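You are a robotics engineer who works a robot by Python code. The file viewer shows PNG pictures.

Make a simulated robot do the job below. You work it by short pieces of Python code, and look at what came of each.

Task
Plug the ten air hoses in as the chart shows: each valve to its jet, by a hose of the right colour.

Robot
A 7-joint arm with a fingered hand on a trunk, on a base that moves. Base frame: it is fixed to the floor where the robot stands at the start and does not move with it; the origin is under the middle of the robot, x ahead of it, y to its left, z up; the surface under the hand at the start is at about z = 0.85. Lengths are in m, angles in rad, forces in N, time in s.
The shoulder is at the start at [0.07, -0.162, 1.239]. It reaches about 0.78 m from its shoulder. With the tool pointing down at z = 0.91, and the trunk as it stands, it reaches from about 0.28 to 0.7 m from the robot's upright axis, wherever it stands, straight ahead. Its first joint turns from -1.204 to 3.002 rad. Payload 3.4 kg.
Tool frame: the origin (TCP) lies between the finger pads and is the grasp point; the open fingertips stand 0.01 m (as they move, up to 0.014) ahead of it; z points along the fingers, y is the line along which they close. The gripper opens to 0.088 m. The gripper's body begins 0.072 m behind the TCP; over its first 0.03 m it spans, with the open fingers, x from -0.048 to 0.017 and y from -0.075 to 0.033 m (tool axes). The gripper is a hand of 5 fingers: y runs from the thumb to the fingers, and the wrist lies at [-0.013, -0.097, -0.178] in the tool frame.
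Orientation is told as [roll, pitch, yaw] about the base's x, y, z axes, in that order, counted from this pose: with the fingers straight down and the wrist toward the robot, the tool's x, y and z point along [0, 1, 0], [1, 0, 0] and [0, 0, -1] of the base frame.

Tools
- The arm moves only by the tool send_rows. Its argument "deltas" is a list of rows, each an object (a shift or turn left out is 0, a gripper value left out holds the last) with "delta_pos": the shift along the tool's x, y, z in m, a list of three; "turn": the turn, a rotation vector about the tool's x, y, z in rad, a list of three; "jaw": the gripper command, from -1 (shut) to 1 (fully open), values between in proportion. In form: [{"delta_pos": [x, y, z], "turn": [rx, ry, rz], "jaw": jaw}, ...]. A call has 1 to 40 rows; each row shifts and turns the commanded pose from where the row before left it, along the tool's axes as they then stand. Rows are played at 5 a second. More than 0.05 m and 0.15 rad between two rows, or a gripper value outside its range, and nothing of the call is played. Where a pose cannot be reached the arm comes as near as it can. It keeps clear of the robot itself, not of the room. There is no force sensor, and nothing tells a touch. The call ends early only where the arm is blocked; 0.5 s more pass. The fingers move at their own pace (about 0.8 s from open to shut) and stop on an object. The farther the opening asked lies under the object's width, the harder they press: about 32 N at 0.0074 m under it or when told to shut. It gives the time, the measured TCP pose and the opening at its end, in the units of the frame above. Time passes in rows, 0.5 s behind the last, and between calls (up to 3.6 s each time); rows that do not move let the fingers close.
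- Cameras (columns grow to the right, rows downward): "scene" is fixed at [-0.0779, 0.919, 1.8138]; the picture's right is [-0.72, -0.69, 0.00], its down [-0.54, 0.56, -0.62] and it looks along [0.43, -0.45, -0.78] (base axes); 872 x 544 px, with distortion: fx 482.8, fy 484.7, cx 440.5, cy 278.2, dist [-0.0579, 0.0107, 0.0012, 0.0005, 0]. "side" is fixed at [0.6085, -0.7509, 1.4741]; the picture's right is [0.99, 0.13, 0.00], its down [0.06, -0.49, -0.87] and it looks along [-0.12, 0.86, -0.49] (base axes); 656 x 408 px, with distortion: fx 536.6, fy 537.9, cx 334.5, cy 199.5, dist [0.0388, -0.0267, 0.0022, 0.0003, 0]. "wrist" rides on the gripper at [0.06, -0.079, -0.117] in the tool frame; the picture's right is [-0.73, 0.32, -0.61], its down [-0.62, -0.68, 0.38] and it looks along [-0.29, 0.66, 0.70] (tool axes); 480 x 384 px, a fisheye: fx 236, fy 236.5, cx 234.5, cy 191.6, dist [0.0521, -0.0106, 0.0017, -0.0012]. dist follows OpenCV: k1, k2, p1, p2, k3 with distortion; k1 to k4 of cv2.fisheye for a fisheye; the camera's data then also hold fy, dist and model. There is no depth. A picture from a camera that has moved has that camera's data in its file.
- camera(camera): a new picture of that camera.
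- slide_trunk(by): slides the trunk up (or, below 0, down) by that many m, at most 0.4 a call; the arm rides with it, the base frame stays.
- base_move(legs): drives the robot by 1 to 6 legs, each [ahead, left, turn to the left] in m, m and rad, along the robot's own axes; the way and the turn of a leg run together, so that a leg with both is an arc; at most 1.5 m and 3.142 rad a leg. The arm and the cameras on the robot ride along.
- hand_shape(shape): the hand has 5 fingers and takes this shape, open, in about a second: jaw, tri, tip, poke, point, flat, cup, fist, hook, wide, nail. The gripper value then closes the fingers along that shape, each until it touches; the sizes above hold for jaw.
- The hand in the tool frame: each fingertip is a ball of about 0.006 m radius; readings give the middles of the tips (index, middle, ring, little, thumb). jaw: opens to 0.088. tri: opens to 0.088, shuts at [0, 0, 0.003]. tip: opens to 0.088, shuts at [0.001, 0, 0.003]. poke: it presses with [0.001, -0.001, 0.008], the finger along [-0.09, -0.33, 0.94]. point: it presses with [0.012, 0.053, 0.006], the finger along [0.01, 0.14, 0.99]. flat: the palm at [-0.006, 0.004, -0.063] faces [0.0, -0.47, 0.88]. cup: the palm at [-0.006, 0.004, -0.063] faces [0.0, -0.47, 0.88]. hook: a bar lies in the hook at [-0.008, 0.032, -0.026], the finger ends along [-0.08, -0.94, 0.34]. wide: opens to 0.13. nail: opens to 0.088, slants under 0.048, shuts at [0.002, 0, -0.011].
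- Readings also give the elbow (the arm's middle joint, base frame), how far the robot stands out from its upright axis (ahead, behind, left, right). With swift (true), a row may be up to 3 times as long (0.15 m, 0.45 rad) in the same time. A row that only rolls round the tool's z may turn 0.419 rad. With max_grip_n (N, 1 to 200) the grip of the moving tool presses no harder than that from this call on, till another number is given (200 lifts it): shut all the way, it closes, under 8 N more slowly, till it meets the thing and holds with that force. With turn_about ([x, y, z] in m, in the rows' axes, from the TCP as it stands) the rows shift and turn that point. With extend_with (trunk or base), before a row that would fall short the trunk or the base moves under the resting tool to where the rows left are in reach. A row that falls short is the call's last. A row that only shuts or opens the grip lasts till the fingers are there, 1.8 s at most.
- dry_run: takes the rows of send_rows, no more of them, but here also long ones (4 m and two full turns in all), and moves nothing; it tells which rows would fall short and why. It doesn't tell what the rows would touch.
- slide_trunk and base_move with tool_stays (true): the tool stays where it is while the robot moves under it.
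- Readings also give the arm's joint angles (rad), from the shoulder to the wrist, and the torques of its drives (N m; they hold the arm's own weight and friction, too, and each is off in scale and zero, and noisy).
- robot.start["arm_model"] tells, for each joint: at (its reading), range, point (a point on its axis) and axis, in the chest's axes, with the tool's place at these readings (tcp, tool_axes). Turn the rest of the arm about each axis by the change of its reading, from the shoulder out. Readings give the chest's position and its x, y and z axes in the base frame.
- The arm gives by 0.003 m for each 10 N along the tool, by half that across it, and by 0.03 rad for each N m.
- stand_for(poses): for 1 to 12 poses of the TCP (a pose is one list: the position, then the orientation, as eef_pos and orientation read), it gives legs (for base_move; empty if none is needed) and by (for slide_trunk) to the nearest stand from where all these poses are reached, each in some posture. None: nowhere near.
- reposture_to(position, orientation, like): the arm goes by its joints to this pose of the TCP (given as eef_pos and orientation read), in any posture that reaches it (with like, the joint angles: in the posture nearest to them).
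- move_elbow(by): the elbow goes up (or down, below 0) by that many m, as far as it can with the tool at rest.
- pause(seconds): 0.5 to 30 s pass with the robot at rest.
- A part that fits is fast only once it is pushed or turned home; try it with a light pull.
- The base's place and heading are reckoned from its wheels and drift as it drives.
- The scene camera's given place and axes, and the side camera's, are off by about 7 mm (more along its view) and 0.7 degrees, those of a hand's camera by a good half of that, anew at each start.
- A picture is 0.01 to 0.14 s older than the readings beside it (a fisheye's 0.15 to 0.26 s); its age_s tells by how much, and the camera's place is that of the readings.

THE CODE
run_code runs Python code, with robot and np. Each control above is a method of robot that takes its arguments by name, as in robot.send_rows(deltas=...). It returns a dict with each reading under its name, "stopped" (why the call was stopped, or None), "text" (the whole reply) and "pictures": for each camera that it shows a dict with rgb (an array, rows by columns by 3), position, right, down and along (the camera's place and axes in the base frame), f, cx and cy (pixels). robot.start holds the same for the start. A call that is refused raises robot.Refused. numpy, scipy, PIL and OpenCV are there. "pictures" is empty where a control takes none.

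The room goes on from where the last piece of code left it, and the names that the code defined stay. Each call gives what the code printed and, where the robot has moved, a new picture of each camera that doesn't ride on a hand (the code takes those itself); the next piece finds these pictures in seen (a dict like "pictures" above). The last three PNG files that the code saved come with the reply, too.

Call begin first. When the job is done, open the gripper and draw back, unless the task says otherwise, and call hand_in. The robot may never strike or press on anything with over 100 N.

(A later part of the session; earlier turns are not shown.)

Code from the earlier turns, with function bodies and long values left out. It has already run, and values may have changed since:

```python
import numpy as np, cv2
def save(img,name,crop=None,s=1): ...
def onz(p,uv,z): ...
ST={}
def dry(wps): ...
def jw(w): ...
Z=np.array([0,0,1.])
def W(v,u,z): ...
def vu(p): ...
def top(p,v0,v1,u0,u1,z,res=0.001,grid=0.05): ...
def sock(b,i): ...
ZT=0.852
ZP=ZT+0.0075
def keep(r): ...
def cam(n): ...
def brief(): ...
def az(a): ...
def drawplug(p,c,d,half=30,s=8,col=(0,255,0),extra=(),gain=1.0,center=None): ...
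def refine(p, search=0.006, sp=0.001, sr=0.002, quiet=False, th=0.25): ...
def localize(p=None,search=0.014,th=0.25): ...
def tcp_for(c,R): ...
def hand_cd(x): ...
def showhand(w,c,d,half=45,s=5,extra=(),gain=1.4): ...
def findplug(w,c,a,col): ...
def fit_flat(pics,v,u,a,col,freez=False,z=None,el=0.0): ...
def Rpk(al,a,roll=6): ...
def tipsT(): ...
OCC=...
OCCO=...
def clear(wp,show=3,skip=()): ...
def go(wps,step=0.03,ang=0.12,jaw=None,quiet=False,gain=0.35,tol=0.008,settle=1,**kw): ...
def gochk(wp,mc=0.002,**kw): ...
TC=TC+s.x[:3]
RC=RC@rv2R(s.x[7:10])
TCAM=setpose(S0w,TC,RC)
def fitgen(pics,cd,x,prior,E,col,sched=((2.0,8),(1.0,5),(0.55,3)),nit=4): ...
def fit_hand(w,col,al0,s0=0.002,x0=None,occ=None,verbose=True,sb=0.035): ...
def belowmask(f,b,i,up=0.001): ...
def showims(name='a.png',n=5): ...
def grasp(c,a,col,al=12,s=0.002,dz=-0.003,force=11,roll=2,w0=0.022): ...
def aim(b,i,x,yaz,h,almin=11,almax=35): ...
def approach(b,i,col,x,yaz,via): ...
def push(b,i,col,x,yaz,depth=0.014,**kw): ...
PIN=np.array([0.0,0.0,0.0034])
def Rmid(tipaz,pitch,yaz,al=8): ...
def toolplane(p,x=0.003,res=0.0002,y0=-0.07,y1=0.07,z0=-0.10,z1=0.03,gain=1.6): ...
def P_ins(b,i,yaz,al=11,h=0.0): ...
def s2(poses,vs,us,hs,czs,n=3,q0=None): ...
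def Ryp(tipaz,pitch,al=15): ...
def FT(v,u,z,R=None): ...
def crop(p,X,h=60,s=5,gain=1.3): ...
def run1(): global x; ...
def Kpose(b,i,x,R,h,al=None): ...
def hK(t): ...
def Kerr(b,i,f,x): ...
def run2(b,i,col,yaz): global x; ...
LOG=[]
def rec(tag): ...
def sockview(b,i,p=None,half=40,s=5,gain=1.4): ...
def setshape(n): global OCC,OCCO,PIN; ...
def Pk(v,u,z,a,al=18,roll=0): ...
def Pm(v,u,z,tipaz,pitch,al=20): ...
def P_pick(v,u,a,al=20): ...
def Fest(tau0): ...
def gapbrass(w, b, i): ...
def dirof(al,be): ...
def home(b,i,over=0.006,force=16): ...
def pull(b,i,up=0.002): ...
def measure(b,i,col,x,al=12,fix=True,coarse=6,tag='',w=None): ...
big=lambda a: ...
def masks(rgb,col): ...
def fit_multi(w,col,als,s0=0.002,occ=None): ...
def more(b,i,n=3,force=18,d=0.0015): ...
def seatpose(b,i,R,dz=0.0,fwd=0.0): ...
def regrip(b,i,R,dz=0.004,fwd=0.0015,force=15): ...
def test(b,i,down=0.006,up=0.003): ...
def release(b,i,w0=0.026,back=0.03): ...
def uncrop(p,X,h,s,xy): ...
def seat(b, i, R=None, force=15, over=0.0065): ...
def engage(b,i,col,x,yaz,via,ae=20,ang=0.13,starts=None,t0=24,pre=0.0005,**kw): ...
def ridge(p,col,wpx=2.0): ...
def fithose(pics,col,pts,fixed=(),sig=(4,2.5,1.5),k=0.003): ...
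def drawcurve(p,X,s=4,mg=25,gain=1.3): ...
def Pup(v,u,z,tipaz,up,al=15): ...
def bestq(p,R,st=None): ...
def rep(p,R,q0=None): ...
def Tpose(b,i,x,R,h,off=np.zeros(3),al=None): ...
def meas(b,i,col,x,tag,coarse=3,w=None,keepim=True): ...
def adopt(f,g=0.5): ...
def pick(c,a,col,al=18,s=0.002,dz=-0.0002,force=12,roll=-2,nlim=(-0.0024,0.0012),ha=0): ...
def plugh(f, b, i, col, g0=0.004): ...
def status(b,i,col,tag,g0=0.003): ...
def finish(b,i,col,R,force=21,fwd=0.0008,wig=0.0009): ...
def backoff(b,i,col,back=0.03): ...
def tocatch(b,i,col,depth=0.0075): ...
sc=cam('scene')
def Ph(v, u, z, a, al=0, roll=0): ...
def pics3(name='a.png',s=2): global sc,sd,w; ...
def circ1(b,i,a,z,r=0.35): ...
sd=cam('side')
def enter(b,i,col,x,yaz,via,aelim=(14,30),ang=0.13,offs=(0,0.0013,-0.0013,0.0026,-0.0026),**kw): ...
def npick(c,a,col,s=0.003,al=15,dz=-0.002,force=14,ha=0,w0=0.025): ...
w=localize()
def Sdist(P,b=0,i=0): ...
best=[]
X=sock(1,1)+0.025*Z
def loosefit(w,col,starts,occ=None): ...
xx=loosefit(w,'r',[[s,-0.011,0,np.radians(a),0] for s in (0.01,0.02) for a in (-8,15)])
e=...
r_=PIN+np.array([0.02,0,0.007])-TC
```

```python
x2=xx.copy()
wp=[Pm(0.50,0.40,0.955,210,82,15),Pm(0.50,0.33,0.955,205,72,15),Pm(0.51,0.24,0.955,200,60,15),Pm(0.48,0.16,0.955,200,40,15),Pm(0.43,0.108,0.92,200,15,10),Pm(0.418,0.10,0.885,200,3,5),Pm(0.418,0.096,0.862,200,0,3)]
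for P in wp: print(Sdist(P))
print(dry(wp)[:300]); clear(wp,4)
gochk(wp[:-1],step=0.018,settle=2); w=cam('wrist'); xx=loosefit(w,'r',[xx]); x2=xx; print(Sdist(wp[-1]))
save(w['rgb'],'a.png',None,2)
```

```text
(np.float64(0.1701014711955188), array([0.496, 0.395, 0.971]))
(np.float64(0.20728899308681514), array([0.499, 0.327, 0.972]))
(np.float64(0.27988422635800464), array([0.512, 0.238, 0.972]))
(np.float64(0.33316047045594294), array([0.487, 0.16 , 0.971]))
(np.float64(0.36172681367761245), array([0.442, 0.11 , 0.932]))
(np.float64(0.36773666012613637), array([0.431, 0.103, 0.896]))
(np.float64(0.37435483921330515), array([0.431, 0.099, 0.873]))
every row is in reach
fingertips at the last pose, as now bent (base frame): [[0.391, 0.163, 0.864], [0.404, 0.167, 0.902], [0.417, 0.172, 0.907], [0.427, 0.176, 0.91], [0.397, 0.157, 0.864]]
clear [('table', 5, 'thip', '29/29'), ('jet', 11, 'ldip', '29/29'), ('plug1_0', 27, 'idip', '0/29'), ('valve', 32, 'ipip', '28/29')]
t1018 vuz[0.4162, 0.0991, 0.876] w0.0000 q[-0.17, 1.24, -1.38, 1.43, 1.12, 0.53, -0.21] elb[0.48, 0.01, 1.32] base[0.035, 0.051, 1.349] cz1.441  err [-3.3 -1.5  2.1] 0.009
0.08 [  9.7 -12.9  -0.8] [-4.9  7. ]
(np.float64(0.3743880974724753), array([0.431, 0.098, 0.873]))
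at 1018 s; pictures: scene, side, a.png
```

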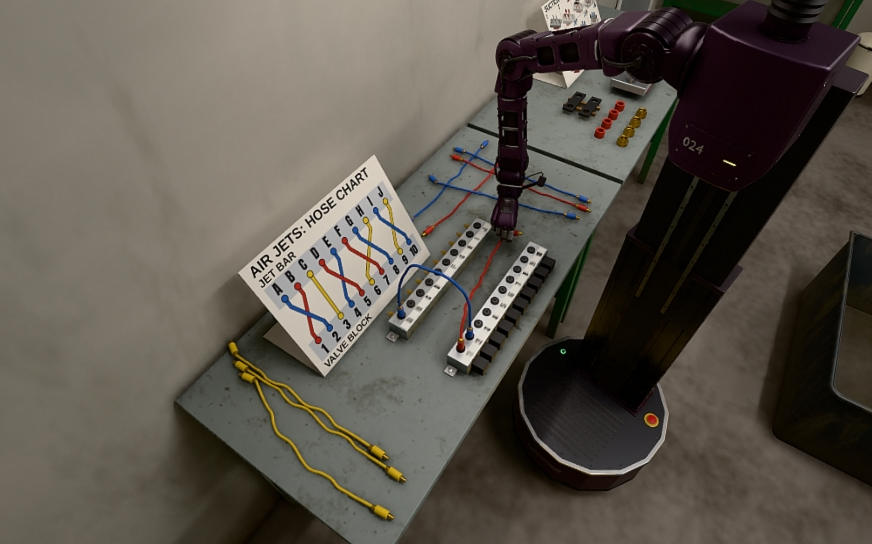

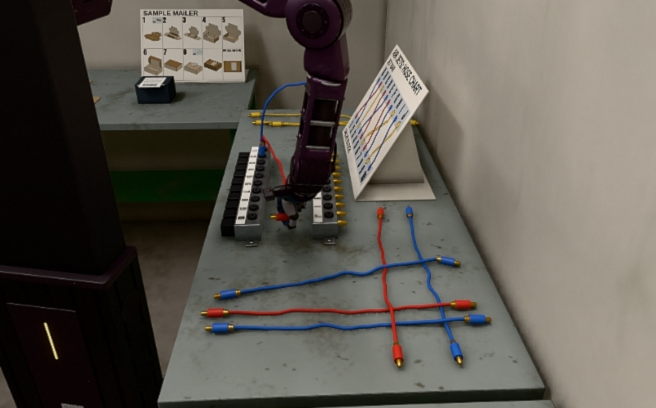

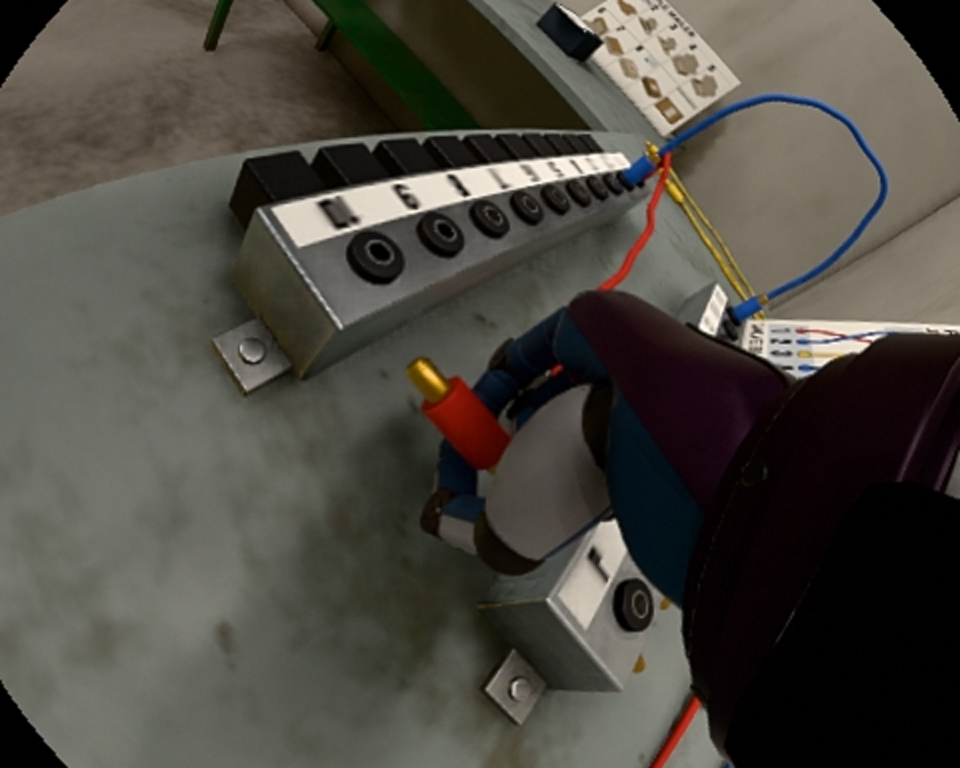

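```python
go([Pm(0.416,0.097,0.861,200,0,3)],step=0.005,quiet=True,gain=0)
keep(robot.send_rows(deltas=[{'jaw':jw(v)} for v in (0.005,0.009,0.013,0.018,0.024,0.03)]+[{}],max_grip_n=8))
go([(ST['p']+0.025*Z+0.003*az(200),ST['R']),Pk(0.41,0.09,0.92,200,13)],step=0.01,quiet=True,settle=3)
pics3(); w=localize(w)
ww=dict(w); ww['occ']=OCCO
c,d,a,e=fit_flat([ww],0.410,0.09,200,'r'); print(vu(c),a,e)
save(np.hstack([drawplug(p,c,d,30,8) for p in (w,sc,sd)]),'b.png')
```

```text
localize n 5 good 5 shift [ 1.9 -0.1 -0.5] yaw 0.001 tilt [0.0012 0.0009] res 0.12
[0.4329 0.1062 0.8578] 211.3233459476221 0.17337557627841865
at 1024 s; pictures: scene, side, a.png, b.png
```

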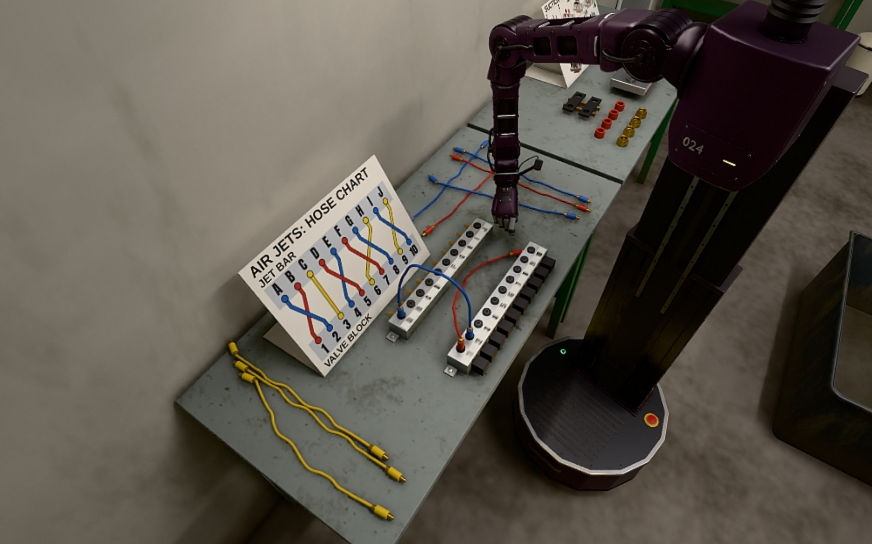

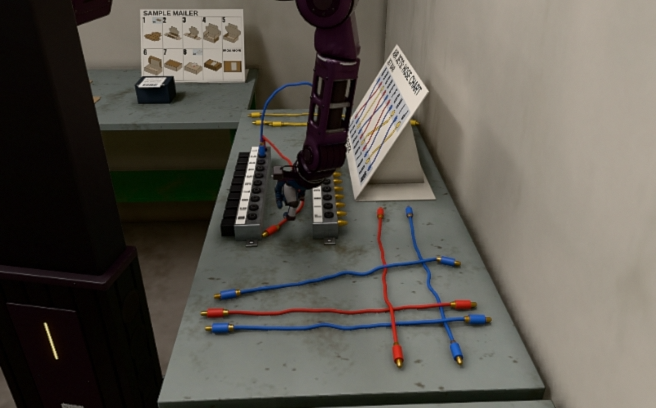

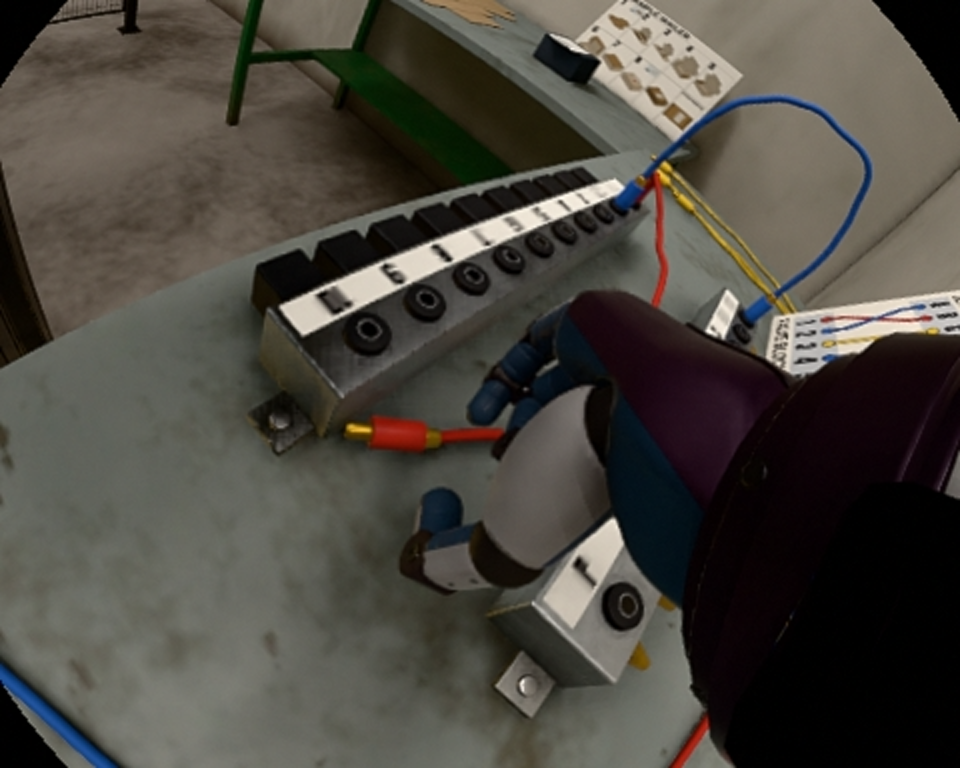

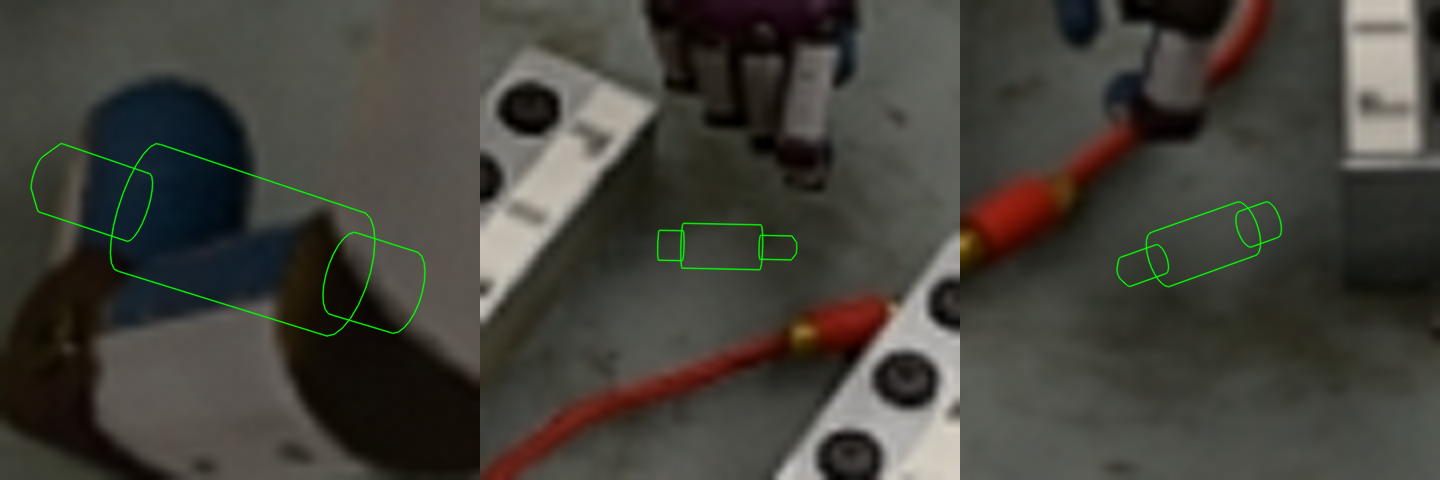

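```python
X=onz(w,(199,217),ZP); print(vu(X))
c,d,a,e=fit_flat([ww],*vu(X)[:2],235,'r'); print(vu(c),a,e)
save(np.hstack([drawplug(p,c,d,40,6) for p in (w,sc,sd)]),'b.png')
save(top(sc,0.30,0.55,0.02,0.50,ZT+0.005,0.0005),'a.png')
for s in (0.003,0.017,0.035):
  for da in (0,-20,-35):
    P=Pk(*vu(c-s*d)[:2],0.857,a+da,10); print(s,da,end=' '); clear([P,P],2,skip=('table',))
```

```text
[0.3818 0.1158 0.8578]
[0.381  0.115  0.8578] 227.9751663048369 0.08553093474642391
0.003 0 clear [('valve', -18, 'ipip', '0/1'), ('vsock', -12, 'ipip', '0/1')]
0.003 -20 clear [('valve', -6, 'ipip', '0/1'), ('vsock', 0, 'ipip', '0/1')]
0.003 -35 clear [('valve', 5, 'ipip', '0/1'), ('vsock', 11, 'ipip', '0/1')]
0.017 0 clear [('valve', -9, 'ipip', '0/1'), ('vsock', -3, 'ipip', '0/1')]
0.017 -20 clear [('valve', 3, 'ipip', '0/1'), ('vsock', 9, 'ipip', '0/1')]
0.017 -35 clear [('valve', 14, 'ipip', '0/1'), ('vsock', 20, 'ipip', '0/1')]
0.035 0 clear [('valve', 3, 'ipip', '0/1'), ('vsock', 9, 'ipip', '0/1')]
0.035 -20 clear [('valve', 15, 'ipip', '0/1'), ('vsock', 21, 'ipip', '0/1')]
0.035 -35 clear [('jet', 17, 'lmcp', '0/1'), ('valve', 26, 'ipip', '0/1')]
at 1024 s; pictures: b.png, a.png
```

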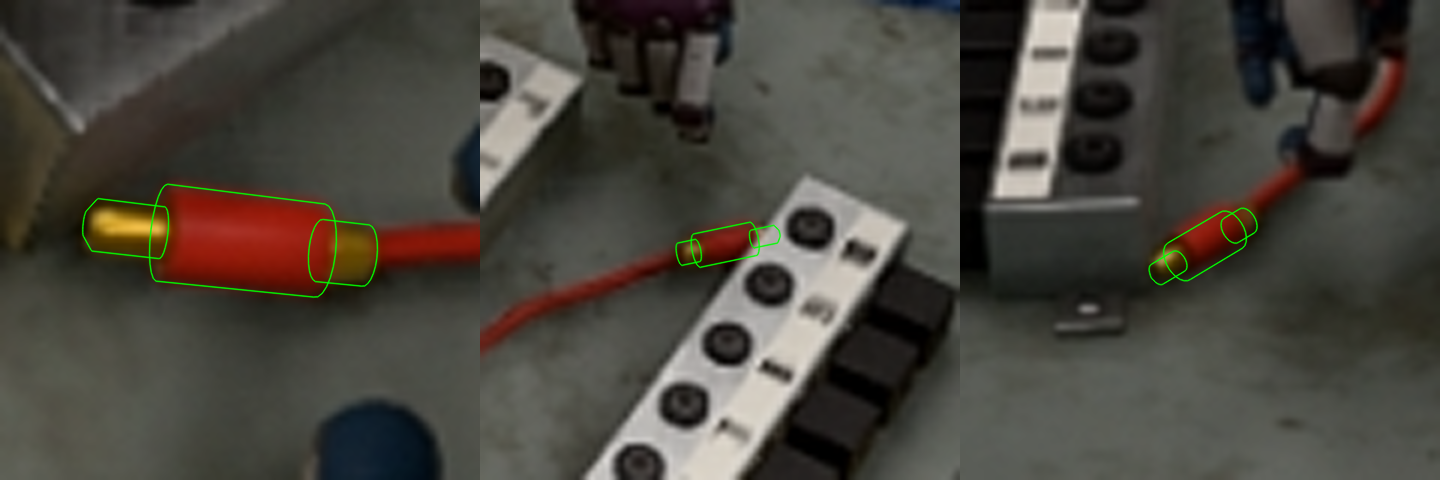

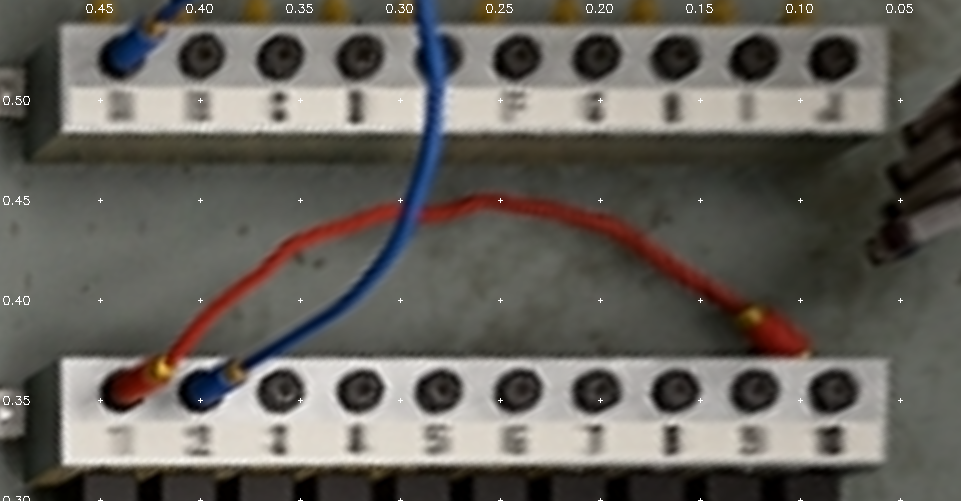

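```python
g=vu(c-0.012*d); A=a-30
wp=[Ph(g[0],g[1],0.89,A,10),Ph(g[0],g[1],0.857,A,10)+(0.008,)]
clear(wp,3,skip=('table',))
go(wp,step=0.02,quiet=True,gain=0,jaw=jw(0.024))
keep(robot.send_rows(deltas=[{'jaw':jw(0.012)},{'jaw':jw(0.008)},{}],max_grip_n=5)); print(tipsT())
go([Ph(g[0]+0.01,g[1],0.859,A,10),Ph(0.425,0.105,0.859,205,10),Ph(0.425,0.102,0.857,205,10)],step=0.008,quiet=True,gain=0); print(tipsT())
keep(robot.send_rows(deltas=[{'jaw':jw(v)} for v in (0.014,0.018,0.024,0.03)]+[{}]))
go([(ST['p']+0.025*Z,ST['R']),Pk(0.415,0.097,0.90,205,13)],step=0.01,quiet=True,settle=3)
pics3(); ww=dict(w); ww['occ']=OCCO
c,d,a,e=fit_flat([ww],0.414,0.097,205,'r'); print(vu(c),a,e)
save(np.hstack([drawplug(p,c,d,30,8) for p in (w,sc,sd)]),'b.png')
```

```text
clear [('valve', 7, 'ipip', '2/3'), ('vsock', 13, 'ipip', '2/3'), ('jet', 32, 'heel', '3/3')]
[[2.8, 9.9, -10.3], [-7.7, -3.4, -46.9], [1.5, -14.1, -11.7]]
[[2.1, 8.5, -11.3], [-7.7, -2.7, -47.6], [1.4, -12.7, -11.9]]
[0.4259 0.0885 0.8578] 166.38632546410838 0.25479782547310814
at 1034 s; pictures: scene, side, a.png, b.png
```

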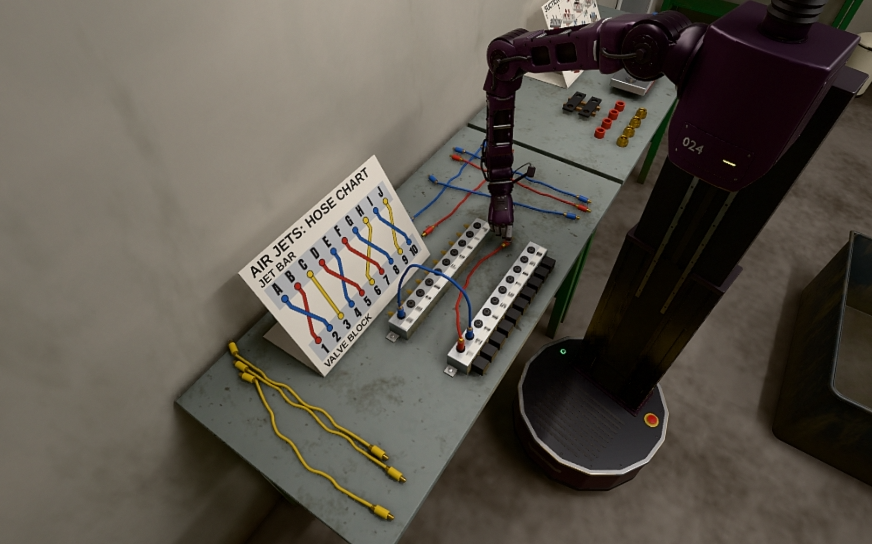

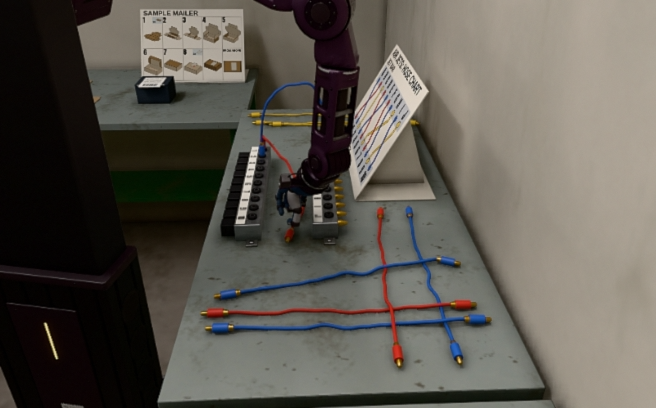

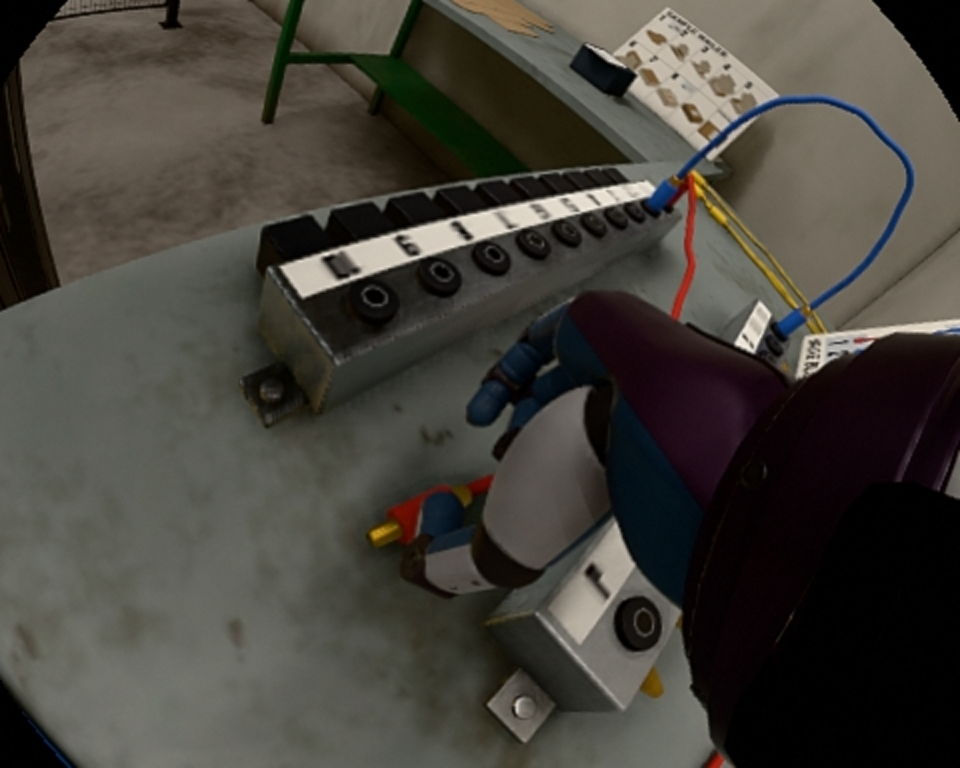

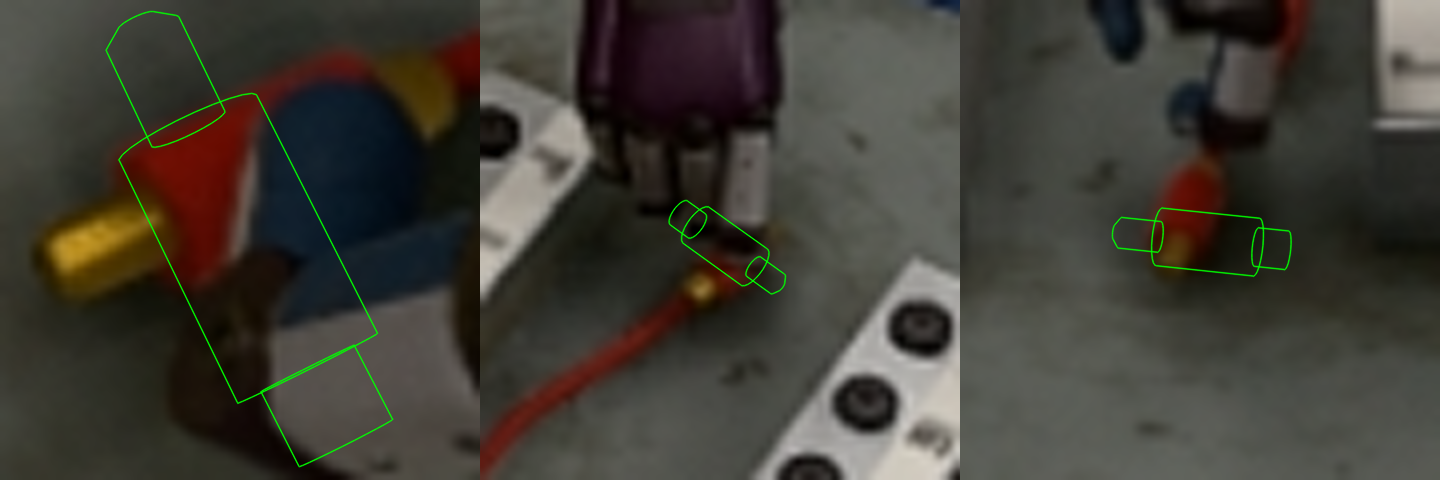

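```python
X=onz(w,(212,256),ZP)
c,d,a,e=fit_flat([ww,sd],*vu(X)[:2],256,'r'); print(vu(c),a,e)
P=Pk(*vu(c)[:2],0.857,a,13); clear([P,P],4,skip=('table',))
via=[Pm(0.42,0.094,0.90,258,12,15),Pm(0.425,0.13,0.94,258,35,15),Pm(0.435,0.19,0.955,255,58,15),Pm(0.46,0.28,0.96,240,78,15),Pm(0.49,0.37,0.955,218,88,15)]
wp=[Pk(0.42,0.09,0.92,235,13),Pk(*vu(c)[:2],0.89,a,13),P]+via+[P_ins(1,1,120,20,0.03),P_ins(1,1,120,20,0.0)]
print(dry(wp)[:400]); clear(wp[3:],5)
gochk(wp[:2],settle=3); w=cam('wrist')
c,d,a,e=findplug(w,c,a,'r'); print(vu(c),a,e); save(drawplug(w,c,d,40,8),'a.png')
```

```text
[0.4204 0.0951 0.8578] 260.7222235010706 0.1067587952412229
clear [('jet', 2, 'thmcp', '0/1'), ('valve', 9, 'ipip', '0/1'), ('vsock', 15, 'ipip', '0/1'), ('jsock', 17, 'heel', '0/1')]
every row is in reach
fingertips at the last pose, as now bent (base frame): [[0.413, 0.514, 0.911], [0.409, 0.48, 0.93], [0.409, 0.477, 0.944], [0.409, 0.475, 0.954], [0.439, 0.48, 0.912]]
clear [('plug1_0', 6, 'idip', '30/31'), ('jsock', 9, 'idip', '31/31'), ('jet', 12, 'idip', '31/31'), ('valve', 24, 'idip', '0/31'), ('noz', 25, 'thip', '31/31')]
t1036 vuz[0.4196, 0.0947, 0.8792] w0.0308 q[0.55, 1.15, -1.98, 1.21, -0.37, 0.73, 0.61] elb[0.49, 0.09, 1.31] base[0.037, 0.051, 1.35] cz1.441  err [-0.7  0.2  0.4] 0.004
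[0.4205 0.0947 0.8578] 259.31783845613654 0.08089799450652893
at 1036 s; pictures: scene, side, a.png
```

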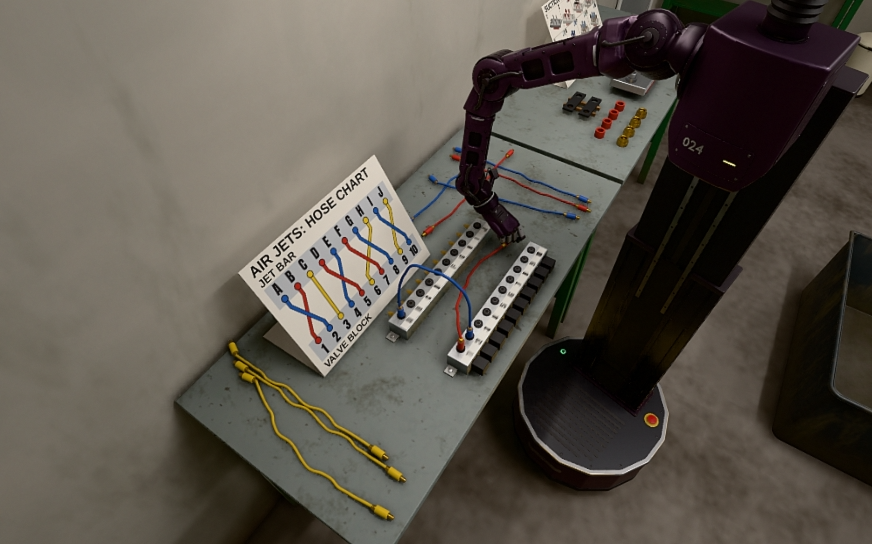

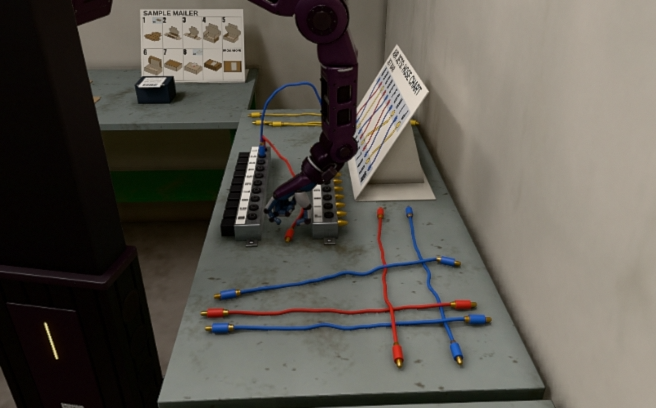

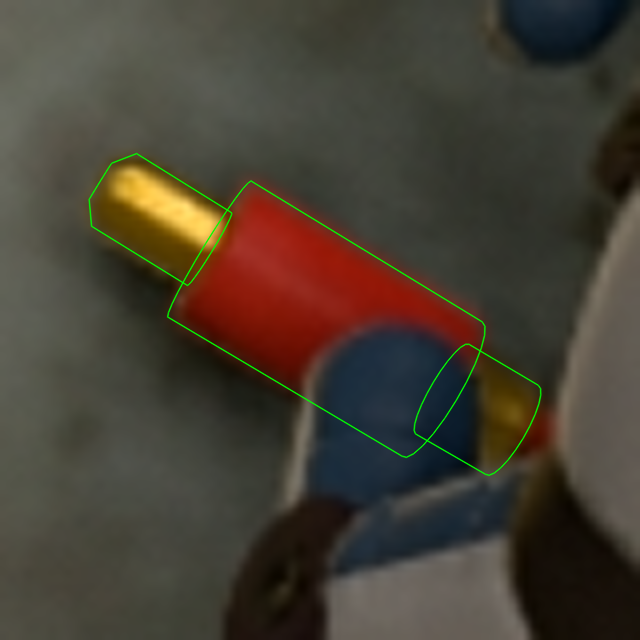

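```python
src='''
def tohand(f,c,d):
    ch=(c-f['tp'])@f['tR']-PIN; dh=d@f['tR']; al=np.arctan2(dh[2],dh[0]); be=np.arcsin(dh[1])
    nn=np.array([-np.sin(al),0,np.cos(al)]); s,n,y=np.linalg.solve(np.c_[dh,nn,[0,1,0]],ch); return np.array([s,n,y,al,be])
def fx(x): return '%s %s'%((x[:3]*1000).round(1),np.degrees(x[3:]).round(1))
def fit_y(w,col,x0,occ,y0=None,sy=0.01,sb=0.035,be0=0.0):
    p=dict(TCAM); p['rgb']=w['rgb']; p['occ']=occ; y0=x0[2] if y0 is None else y0
    return fitgen([p],hand_cd,x0,lambda x:np.array([(x[0]-x0[0])/0.02,(x[1]-x0[1])/0.02,(x[2]-y0)/sy,(x[4]-be0)/sb]),[5e-5,5e-5,5e-5,3e-3,3e-3],col,((1.3,6),(0.55,3),(0.55,3)),nit=6)
def ytips(w): t=w['tips']; return (t[0,1]+t[4,1])/2*1000,(t[0,1]-t[4,1])*1000
'''
open('lib33.py','w').write(src); exec(src)
Rp=Rpk(13,a,0); g=c-0.002*d; DATA=[]
def shot(tag):
    w=cam('wrist'); DATA.append((tag,w)); return w
shot('hover')
go([(tcp_for(g+0.007*Z,Rp),Rp)],step=0.01,jaw=jw(0.025),quiet=True,settle=0)
go([(tcp_for(g-0.002*Z,Rp),Rp)],step=0.004,gain=0,quiet=True,settle=3); shot('down')
keep(robot.send_rows(deltas=[{'jaw':-1},{'jaw':-1},{},{}],max_grip_n=6)); shot('6N')
keep(robot.send_rows(deltas=[{'jaw':-1},{},{}],max_grip_n=14)); shot('14N')
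go([(ST['p']+0.004*Z,Rp)],step=0.004,quiet=True,gain=0,settle=3); shot('up4')
go([(ST['p']+0.014*Z,Rp)],step=0.007,quiet=True,settle=3); shot('up18')
ims=[]
for tag,w in DATA:
    f=refine(w,quiet=True); occ=OCCO if tag in('hover','down') else OCC
    f['occ']=occ; c1,d1,a1,e1=fit_flat([f],*vu(c)[:2],a,'r') if tag[:2]!='up' else (c,d,a,0)
    xp=tohand(f,c1,d1) if tag[:2]!='up' else xs
    xs,es=fit_y(w,'r',xp,occ)
    print(tag,'z %.1f'%((f['tp']+f['tR']@PIN)[2]*1000-ZP*1000),'dz %.1f'%((f['tp']-w['tp'])[2]*1000),'plane',fx(xp),'r%.2f'%e1,'| size',fx(xs),'r%.2f'%es,'| tips %.1f %.1f'%ytips(w))
    ims.append(showhand(w,*hand_cd(xs),40,4))
x0_,e0=fit_y(w,'r',xs,OCC,0,0.0003); print('y=0:',fx(x0_),e0)
showims(n=6)
```

```text
refine: few sockets 0
hover z 31.9 dz 0.0 plane [-0.1 31.9 -0.7] [12.8  1.2] r0.08 | size [ 1.1 29.6 -1.9] [14.7  1.8] r0.08 | tips -0.6 43.3
refine: few sockets 0
down z -1.2 dz 0.0 plane [ 0.2 -1.2 -0.9] [13.   0.6] r0.09 | size [ 0.4 -5.2 -3.3] [14.7  0.9] r0.07 | tips -0.7 36.5
refine: few sockets 1
6N z -1.7 dz 0.0 plane [ 0.4 -1.7 -1. ] [13.1 -2.8] r0.08 | size [ 0.2 -4.8 -3.2] [17.3  0.5] r0.07 | tips -2.4 23.0
refine: few sockets 1
14N z -1.7 dz 0.0 plane [ 1.2 -1.7 -0.5] [ 13.1 -14.3] r0.08 | size [ -1.6 -10.6  -7. ] [27.7 -2.8] r0.10 | tips -2.1 21.7
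refine: few sockets 0
up4 z 1.6 dz 0.0 plane [ -1.6 -10.6  -7. ] [27.7 -2.8] r0.00 | size [ 1.  -6.  -3.6] [16.5 -0.3] r0.06 | tips -1.9 21.1
refine: few sockets 1
up18 z 16.1 dz 0.0 plane [ 1.  -6.  -3.6] [16.5 -0.3] r0.00 | size [ 0.9 -4.9 -3. ] [15.6  1.2] r0.05 | tips -1.9 21.1
y=0: [ 0.6 -0.9 -0.1] [15.9  0.7] 0.06151173614892152
at 1044 s; pictures: scene, side, a.png
```

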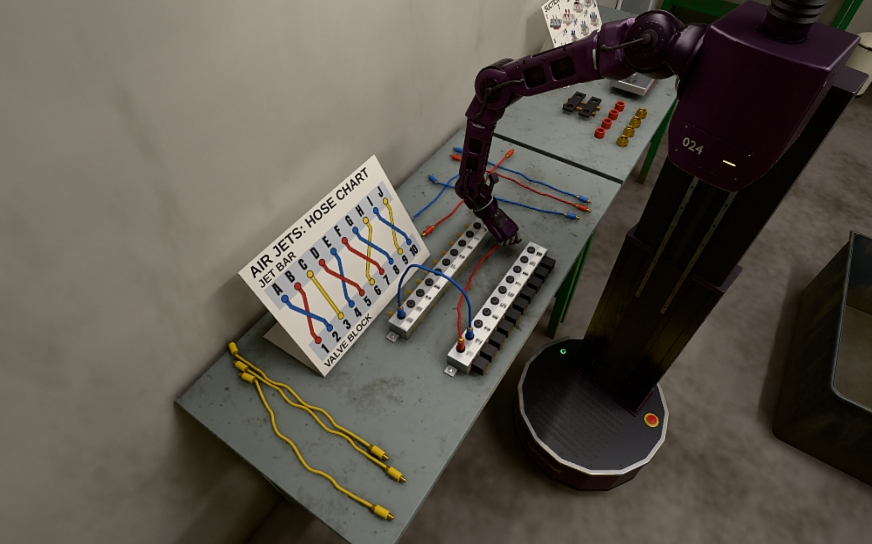

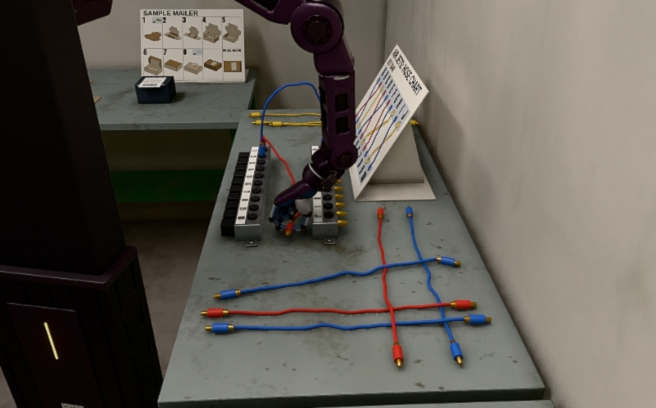

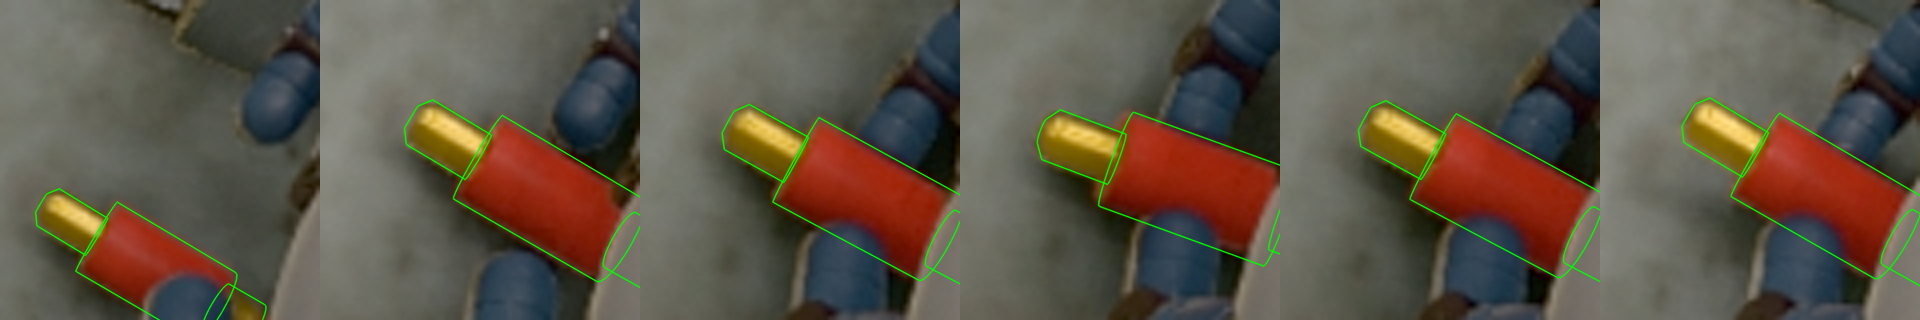

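```python
ims=[]; xr=x0_.copy()
for F in (14,9,5):
    keep(robot.send_rows(deltas=[{'jaw':-1},{}],max_grip_n=F))
    for k in range(5):
        r=keep(robot.send_rows(deltas=[{}]*(1+k%2))); w=cam('wrist')
        xx,e=fit_y(w,'r',xr,OCC,-0.0008,0.0002); print(F,'t%.2f'%r['time_s'],fx(xx),'r%.2f'%e,tipsT()[::2],r['grip_width'])
        ims.append(showhand(w,*hand_cd(xr),40,4))
showims(n=5)
```

```text
14 t1044.60 [ 0.7 -2.  -0.8] [15.5  0.6] r0.06 [[3.4, 8.7, -10.1], [2.7, -12.4, -12.2]] 0.0086
14 t1045.10 [ 0.8 -2.  -0.8] [15.   0.4] r0.06 [[3.4, 8.7, -10.1], [2.7, -12.4, -12.2]] 0.0086
14 t1045.40 [ 0.9 -2.  -0.8] [14.9  0.2] r0.05 [[3.4, 8.7, -10.1], [2.7, -12.4, -12.2]] 0.0086
14 t1045.90 [ 0.7 -2.  -0.8] [15.8  0.7] r0.06 [[3.4, 8.7, -10.1], [2.7, -12.4, -12.2]] 0.0086
14 t1046.20 [ 0.7 -1.9 -0.8] [15.4  0.7] r0.06 [[3.4, 8.7, -10.1], [2.7, -12.4, -12.2]] 0.0086
9 t1047.40 [ 1.7 -0.8 -0.8] [13.8  0.6] r0.06 [[4.4, 7.5, -9.6], [4.8, -13.9, -11.7]] 0.008
9 t1048.00 [ 1.4 -0.7 -0.8] [11.8  3.1] r0.08 [[3.7, 8.2, -10.3], [4.8, -13.9, -11.7]] 0.008
9 t1048.30 [ 1.4 -0.7 -0.8] [11.7  3.1] r0.08 [[3.7, 8.2, -10.3], [4.8, -13.9, -11.7]] 0.008
9 t1048.80 [ 1.4 -0.7 -0.8] [11.6  3.1] r0.07 [[3.7, 8.2, -10.3], [4.8, -13.9, -11.7]] 0.008
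9 t1049.10 [ 1.5 -0.9 -0.8] [12.3  2.7] r0.07 [[3.7, 8.2, -10.3], [4.8, -13.9, -11.7]] 0.0081
5 t1050.60 [ 0.9 -0.4 -0.8] [14.1  1.1] r0.06 [[3.5, 10.2, -9.3], [3.0, -14.2, -11.2]] 0.0085
5 t1051.10 [ 0.6 -0.6 -0.8] [15.   0.5] r0.06 [[3.5, 10.2, -9.3], [3.0, -14.2, -11.2]] 0.0087
5 t1051.40 [ 0.6 -0.6 -0.8] [14.6  0.5] r0.06 [[3.5, 10.2, -9.3], [3.0, -14.2, -11.2]] 0.0087
5 t1051.90 [ 0.7 -0.6 -0.8] [14.6  0.4] r0.06 [[3.5, 10.2, -9.3], [3.0, -14.2, -11.2]] 0.0087
5 t1052.20 [ 0.7 -0.6 -0.8] [14.6  0.5] r0.06 [[3.5, 10.2, -9.3], [3.0, -14.2, -11.2]] 0.0087
at 1052 s; pictures: scene, side, a.png
```

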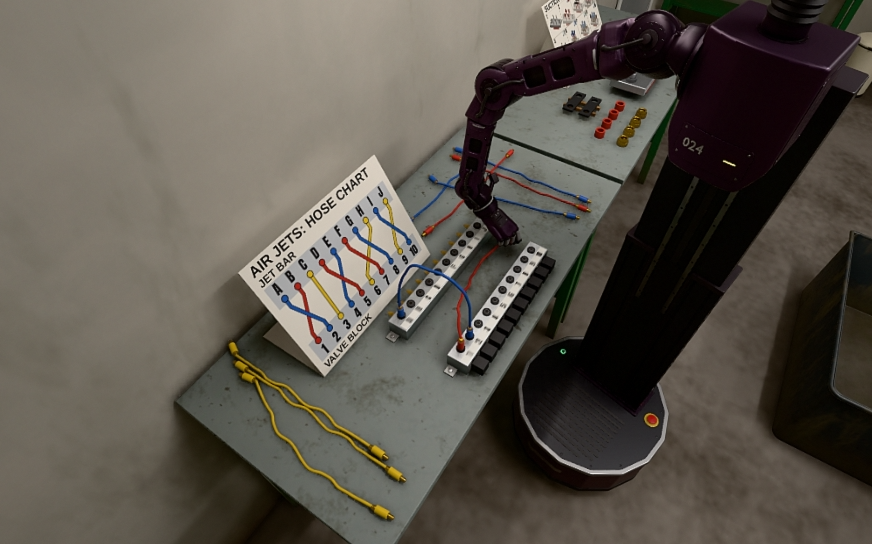

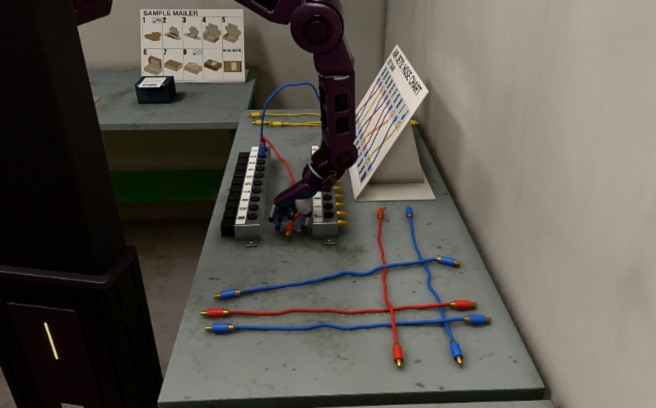

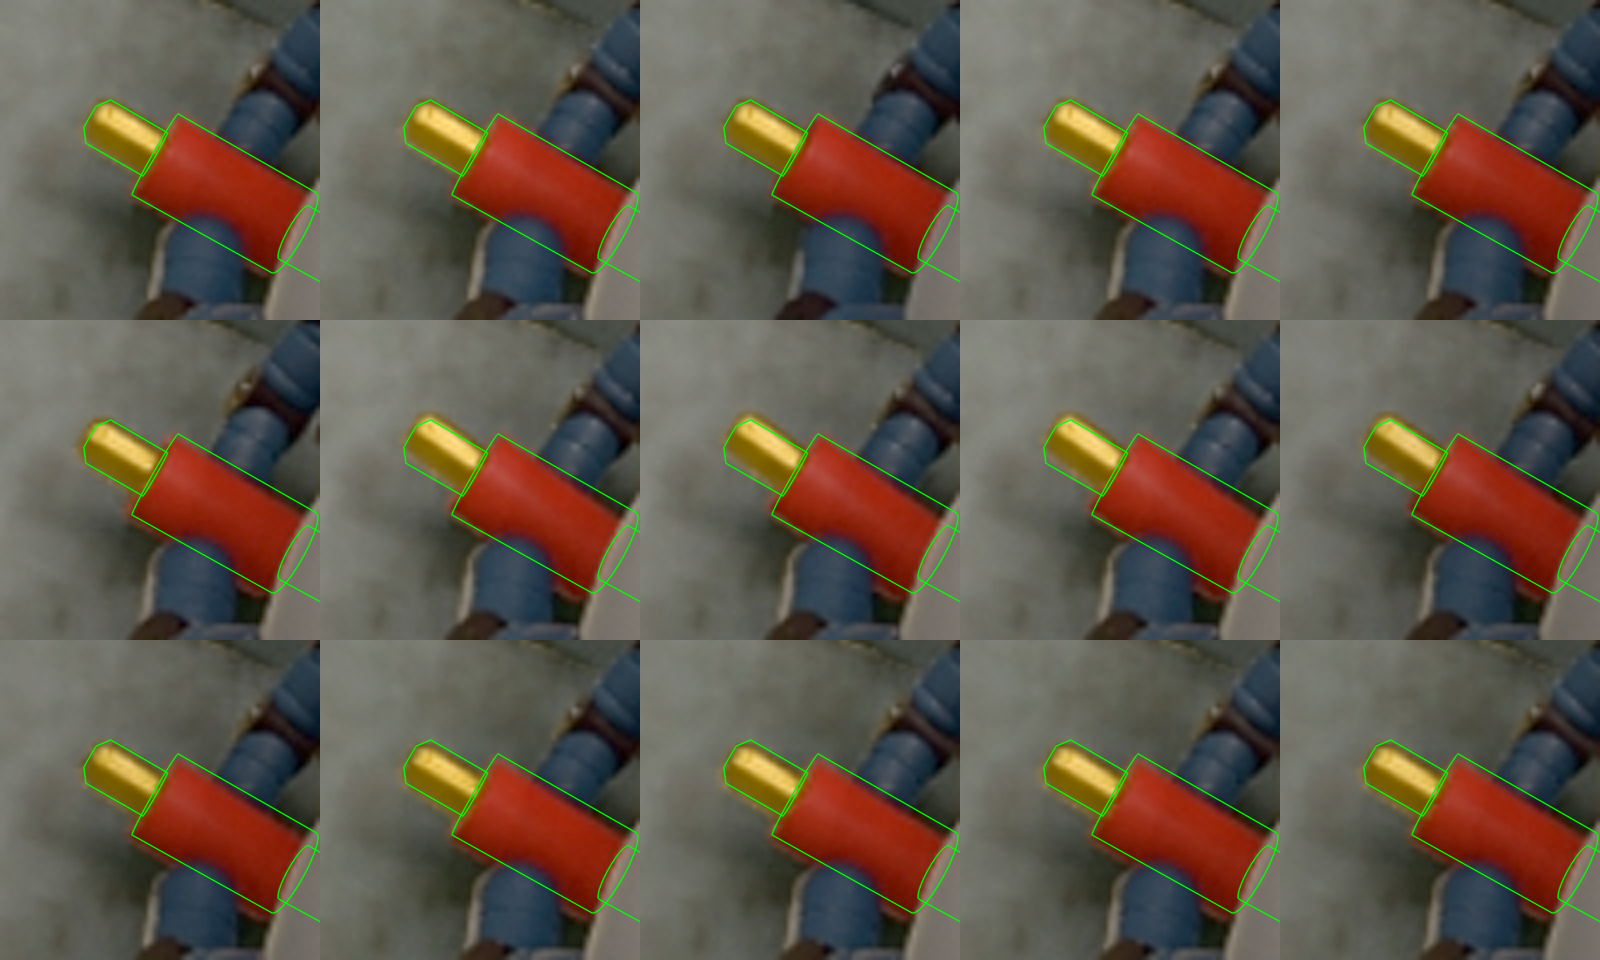

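```python
src='''
PRI={'n':-0.0017,'y':-0.0008}
def fitH(w,col,x0,occ=None,wide=False,sn=0.0012,sy=0.0005):
    p=dict(TCAM); p['rgb']=w['rgb']; p['occ']=OCC if occ is None else occ
    x,e=fitgen([p],hand_cd,x0,lambda x:np.array([(x[0]-x0[0])/0.01,(x[1]-PRI['n'])/sn,(x[2]-PRI['y'])/sy,x[4]/0.035]),[5e-5,5e-5,5e-5,3e-3,3e-3],col,((2.5,10),(1.3,6),(0.55,3)) if wide else ((1.3,6),(0.55,3)),nit=5)
    ST['he']=e; return x
def refit(w,col,x,occ=None):
    best=None
    for da in (0,-25,20,-50):
        x0=x.copy(); x0[3]+=np.radians(da); x0[1]=PRI['n']; x0[2]=PRI['y']; x0[4]=0
        xx=fitH(w,col,x0,occ,True)
        if best is None or ST['he']<best[0]: best=(ST['he'],xx)
        if best[0]<0.13: break
    ST['he']=best[0]; return best[1]
def check(col,x,tag=''):
    global w
    w=cam('wrist'); x=refit(w,col,x); print('  ',tag,fx(x),'r%.2f'%ST['he'],tipsT()[::2]); ims.append(showhand(w,*hand_cd(x),40,4)); return x
def scv(X,h=80,s=4,name='b.png'):
    global sc,sd
    sc=cam('scene'); sd=cam('side'); save(np.hstack([crop(sc,X,h,s),crop(sd,X,h,s)]),name)
'''
open('lib34.py','w').write(src); exec(src)
ims=[]
keep(robot.send_rows(deltas=[{'jaw':-1},{},{},{},{}],max_grip_n=14))
x=check('r',xr,'14N')
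via=[Pm(0.42,0.094,0.90,259,12,15),Pm(0.425,0.125,0.935,259,38,15)]
gochk(via,step=0.015,ang=0.1,quiet=True,settle=3); x=check('r',x,'38')
gochk([Pm(0.435,0.19,0.955,256,62,15)],step=0.015,ang=0.1,settle=3); x=check('r',x,'62')
showims(); scv(W(0.42,0.32,0.96)); save(w['rgb'],'c.png',None,2)
```

```text
14N [ 0.2 -2.  -1. ] [25.2 -3.6] r0.12 [[6.6, 7.9, -9.9], [1.2, -12.7, -11.2]]
   38 [ 1.6 -1.2 -0.9] [5.4 2.4] r0.07 [[4.2, 8.0, -9.9], [4.9, -13.3, -11.5]]
t1057 vuz[0.4372, 0.1983, 0.9503] w0.0078 q[-0.07, 1.33, -1.34, 1.47, 0.74, 0.79, -1.05] elb[0.5, 0.02, 1.34] base[0.037, 0.051, 1.35] cz1.443  err [-0.  -0.8  1.3] 0.003
   62 [ 1.3 -1.7 -0.9] [5.7 1.6] r0.07 [[4.2, 8.0, -9.9], [4.9, -13.3, -11.5]]
at 1057 s; pictures: scene, side, a.png, b.png, c.png
```

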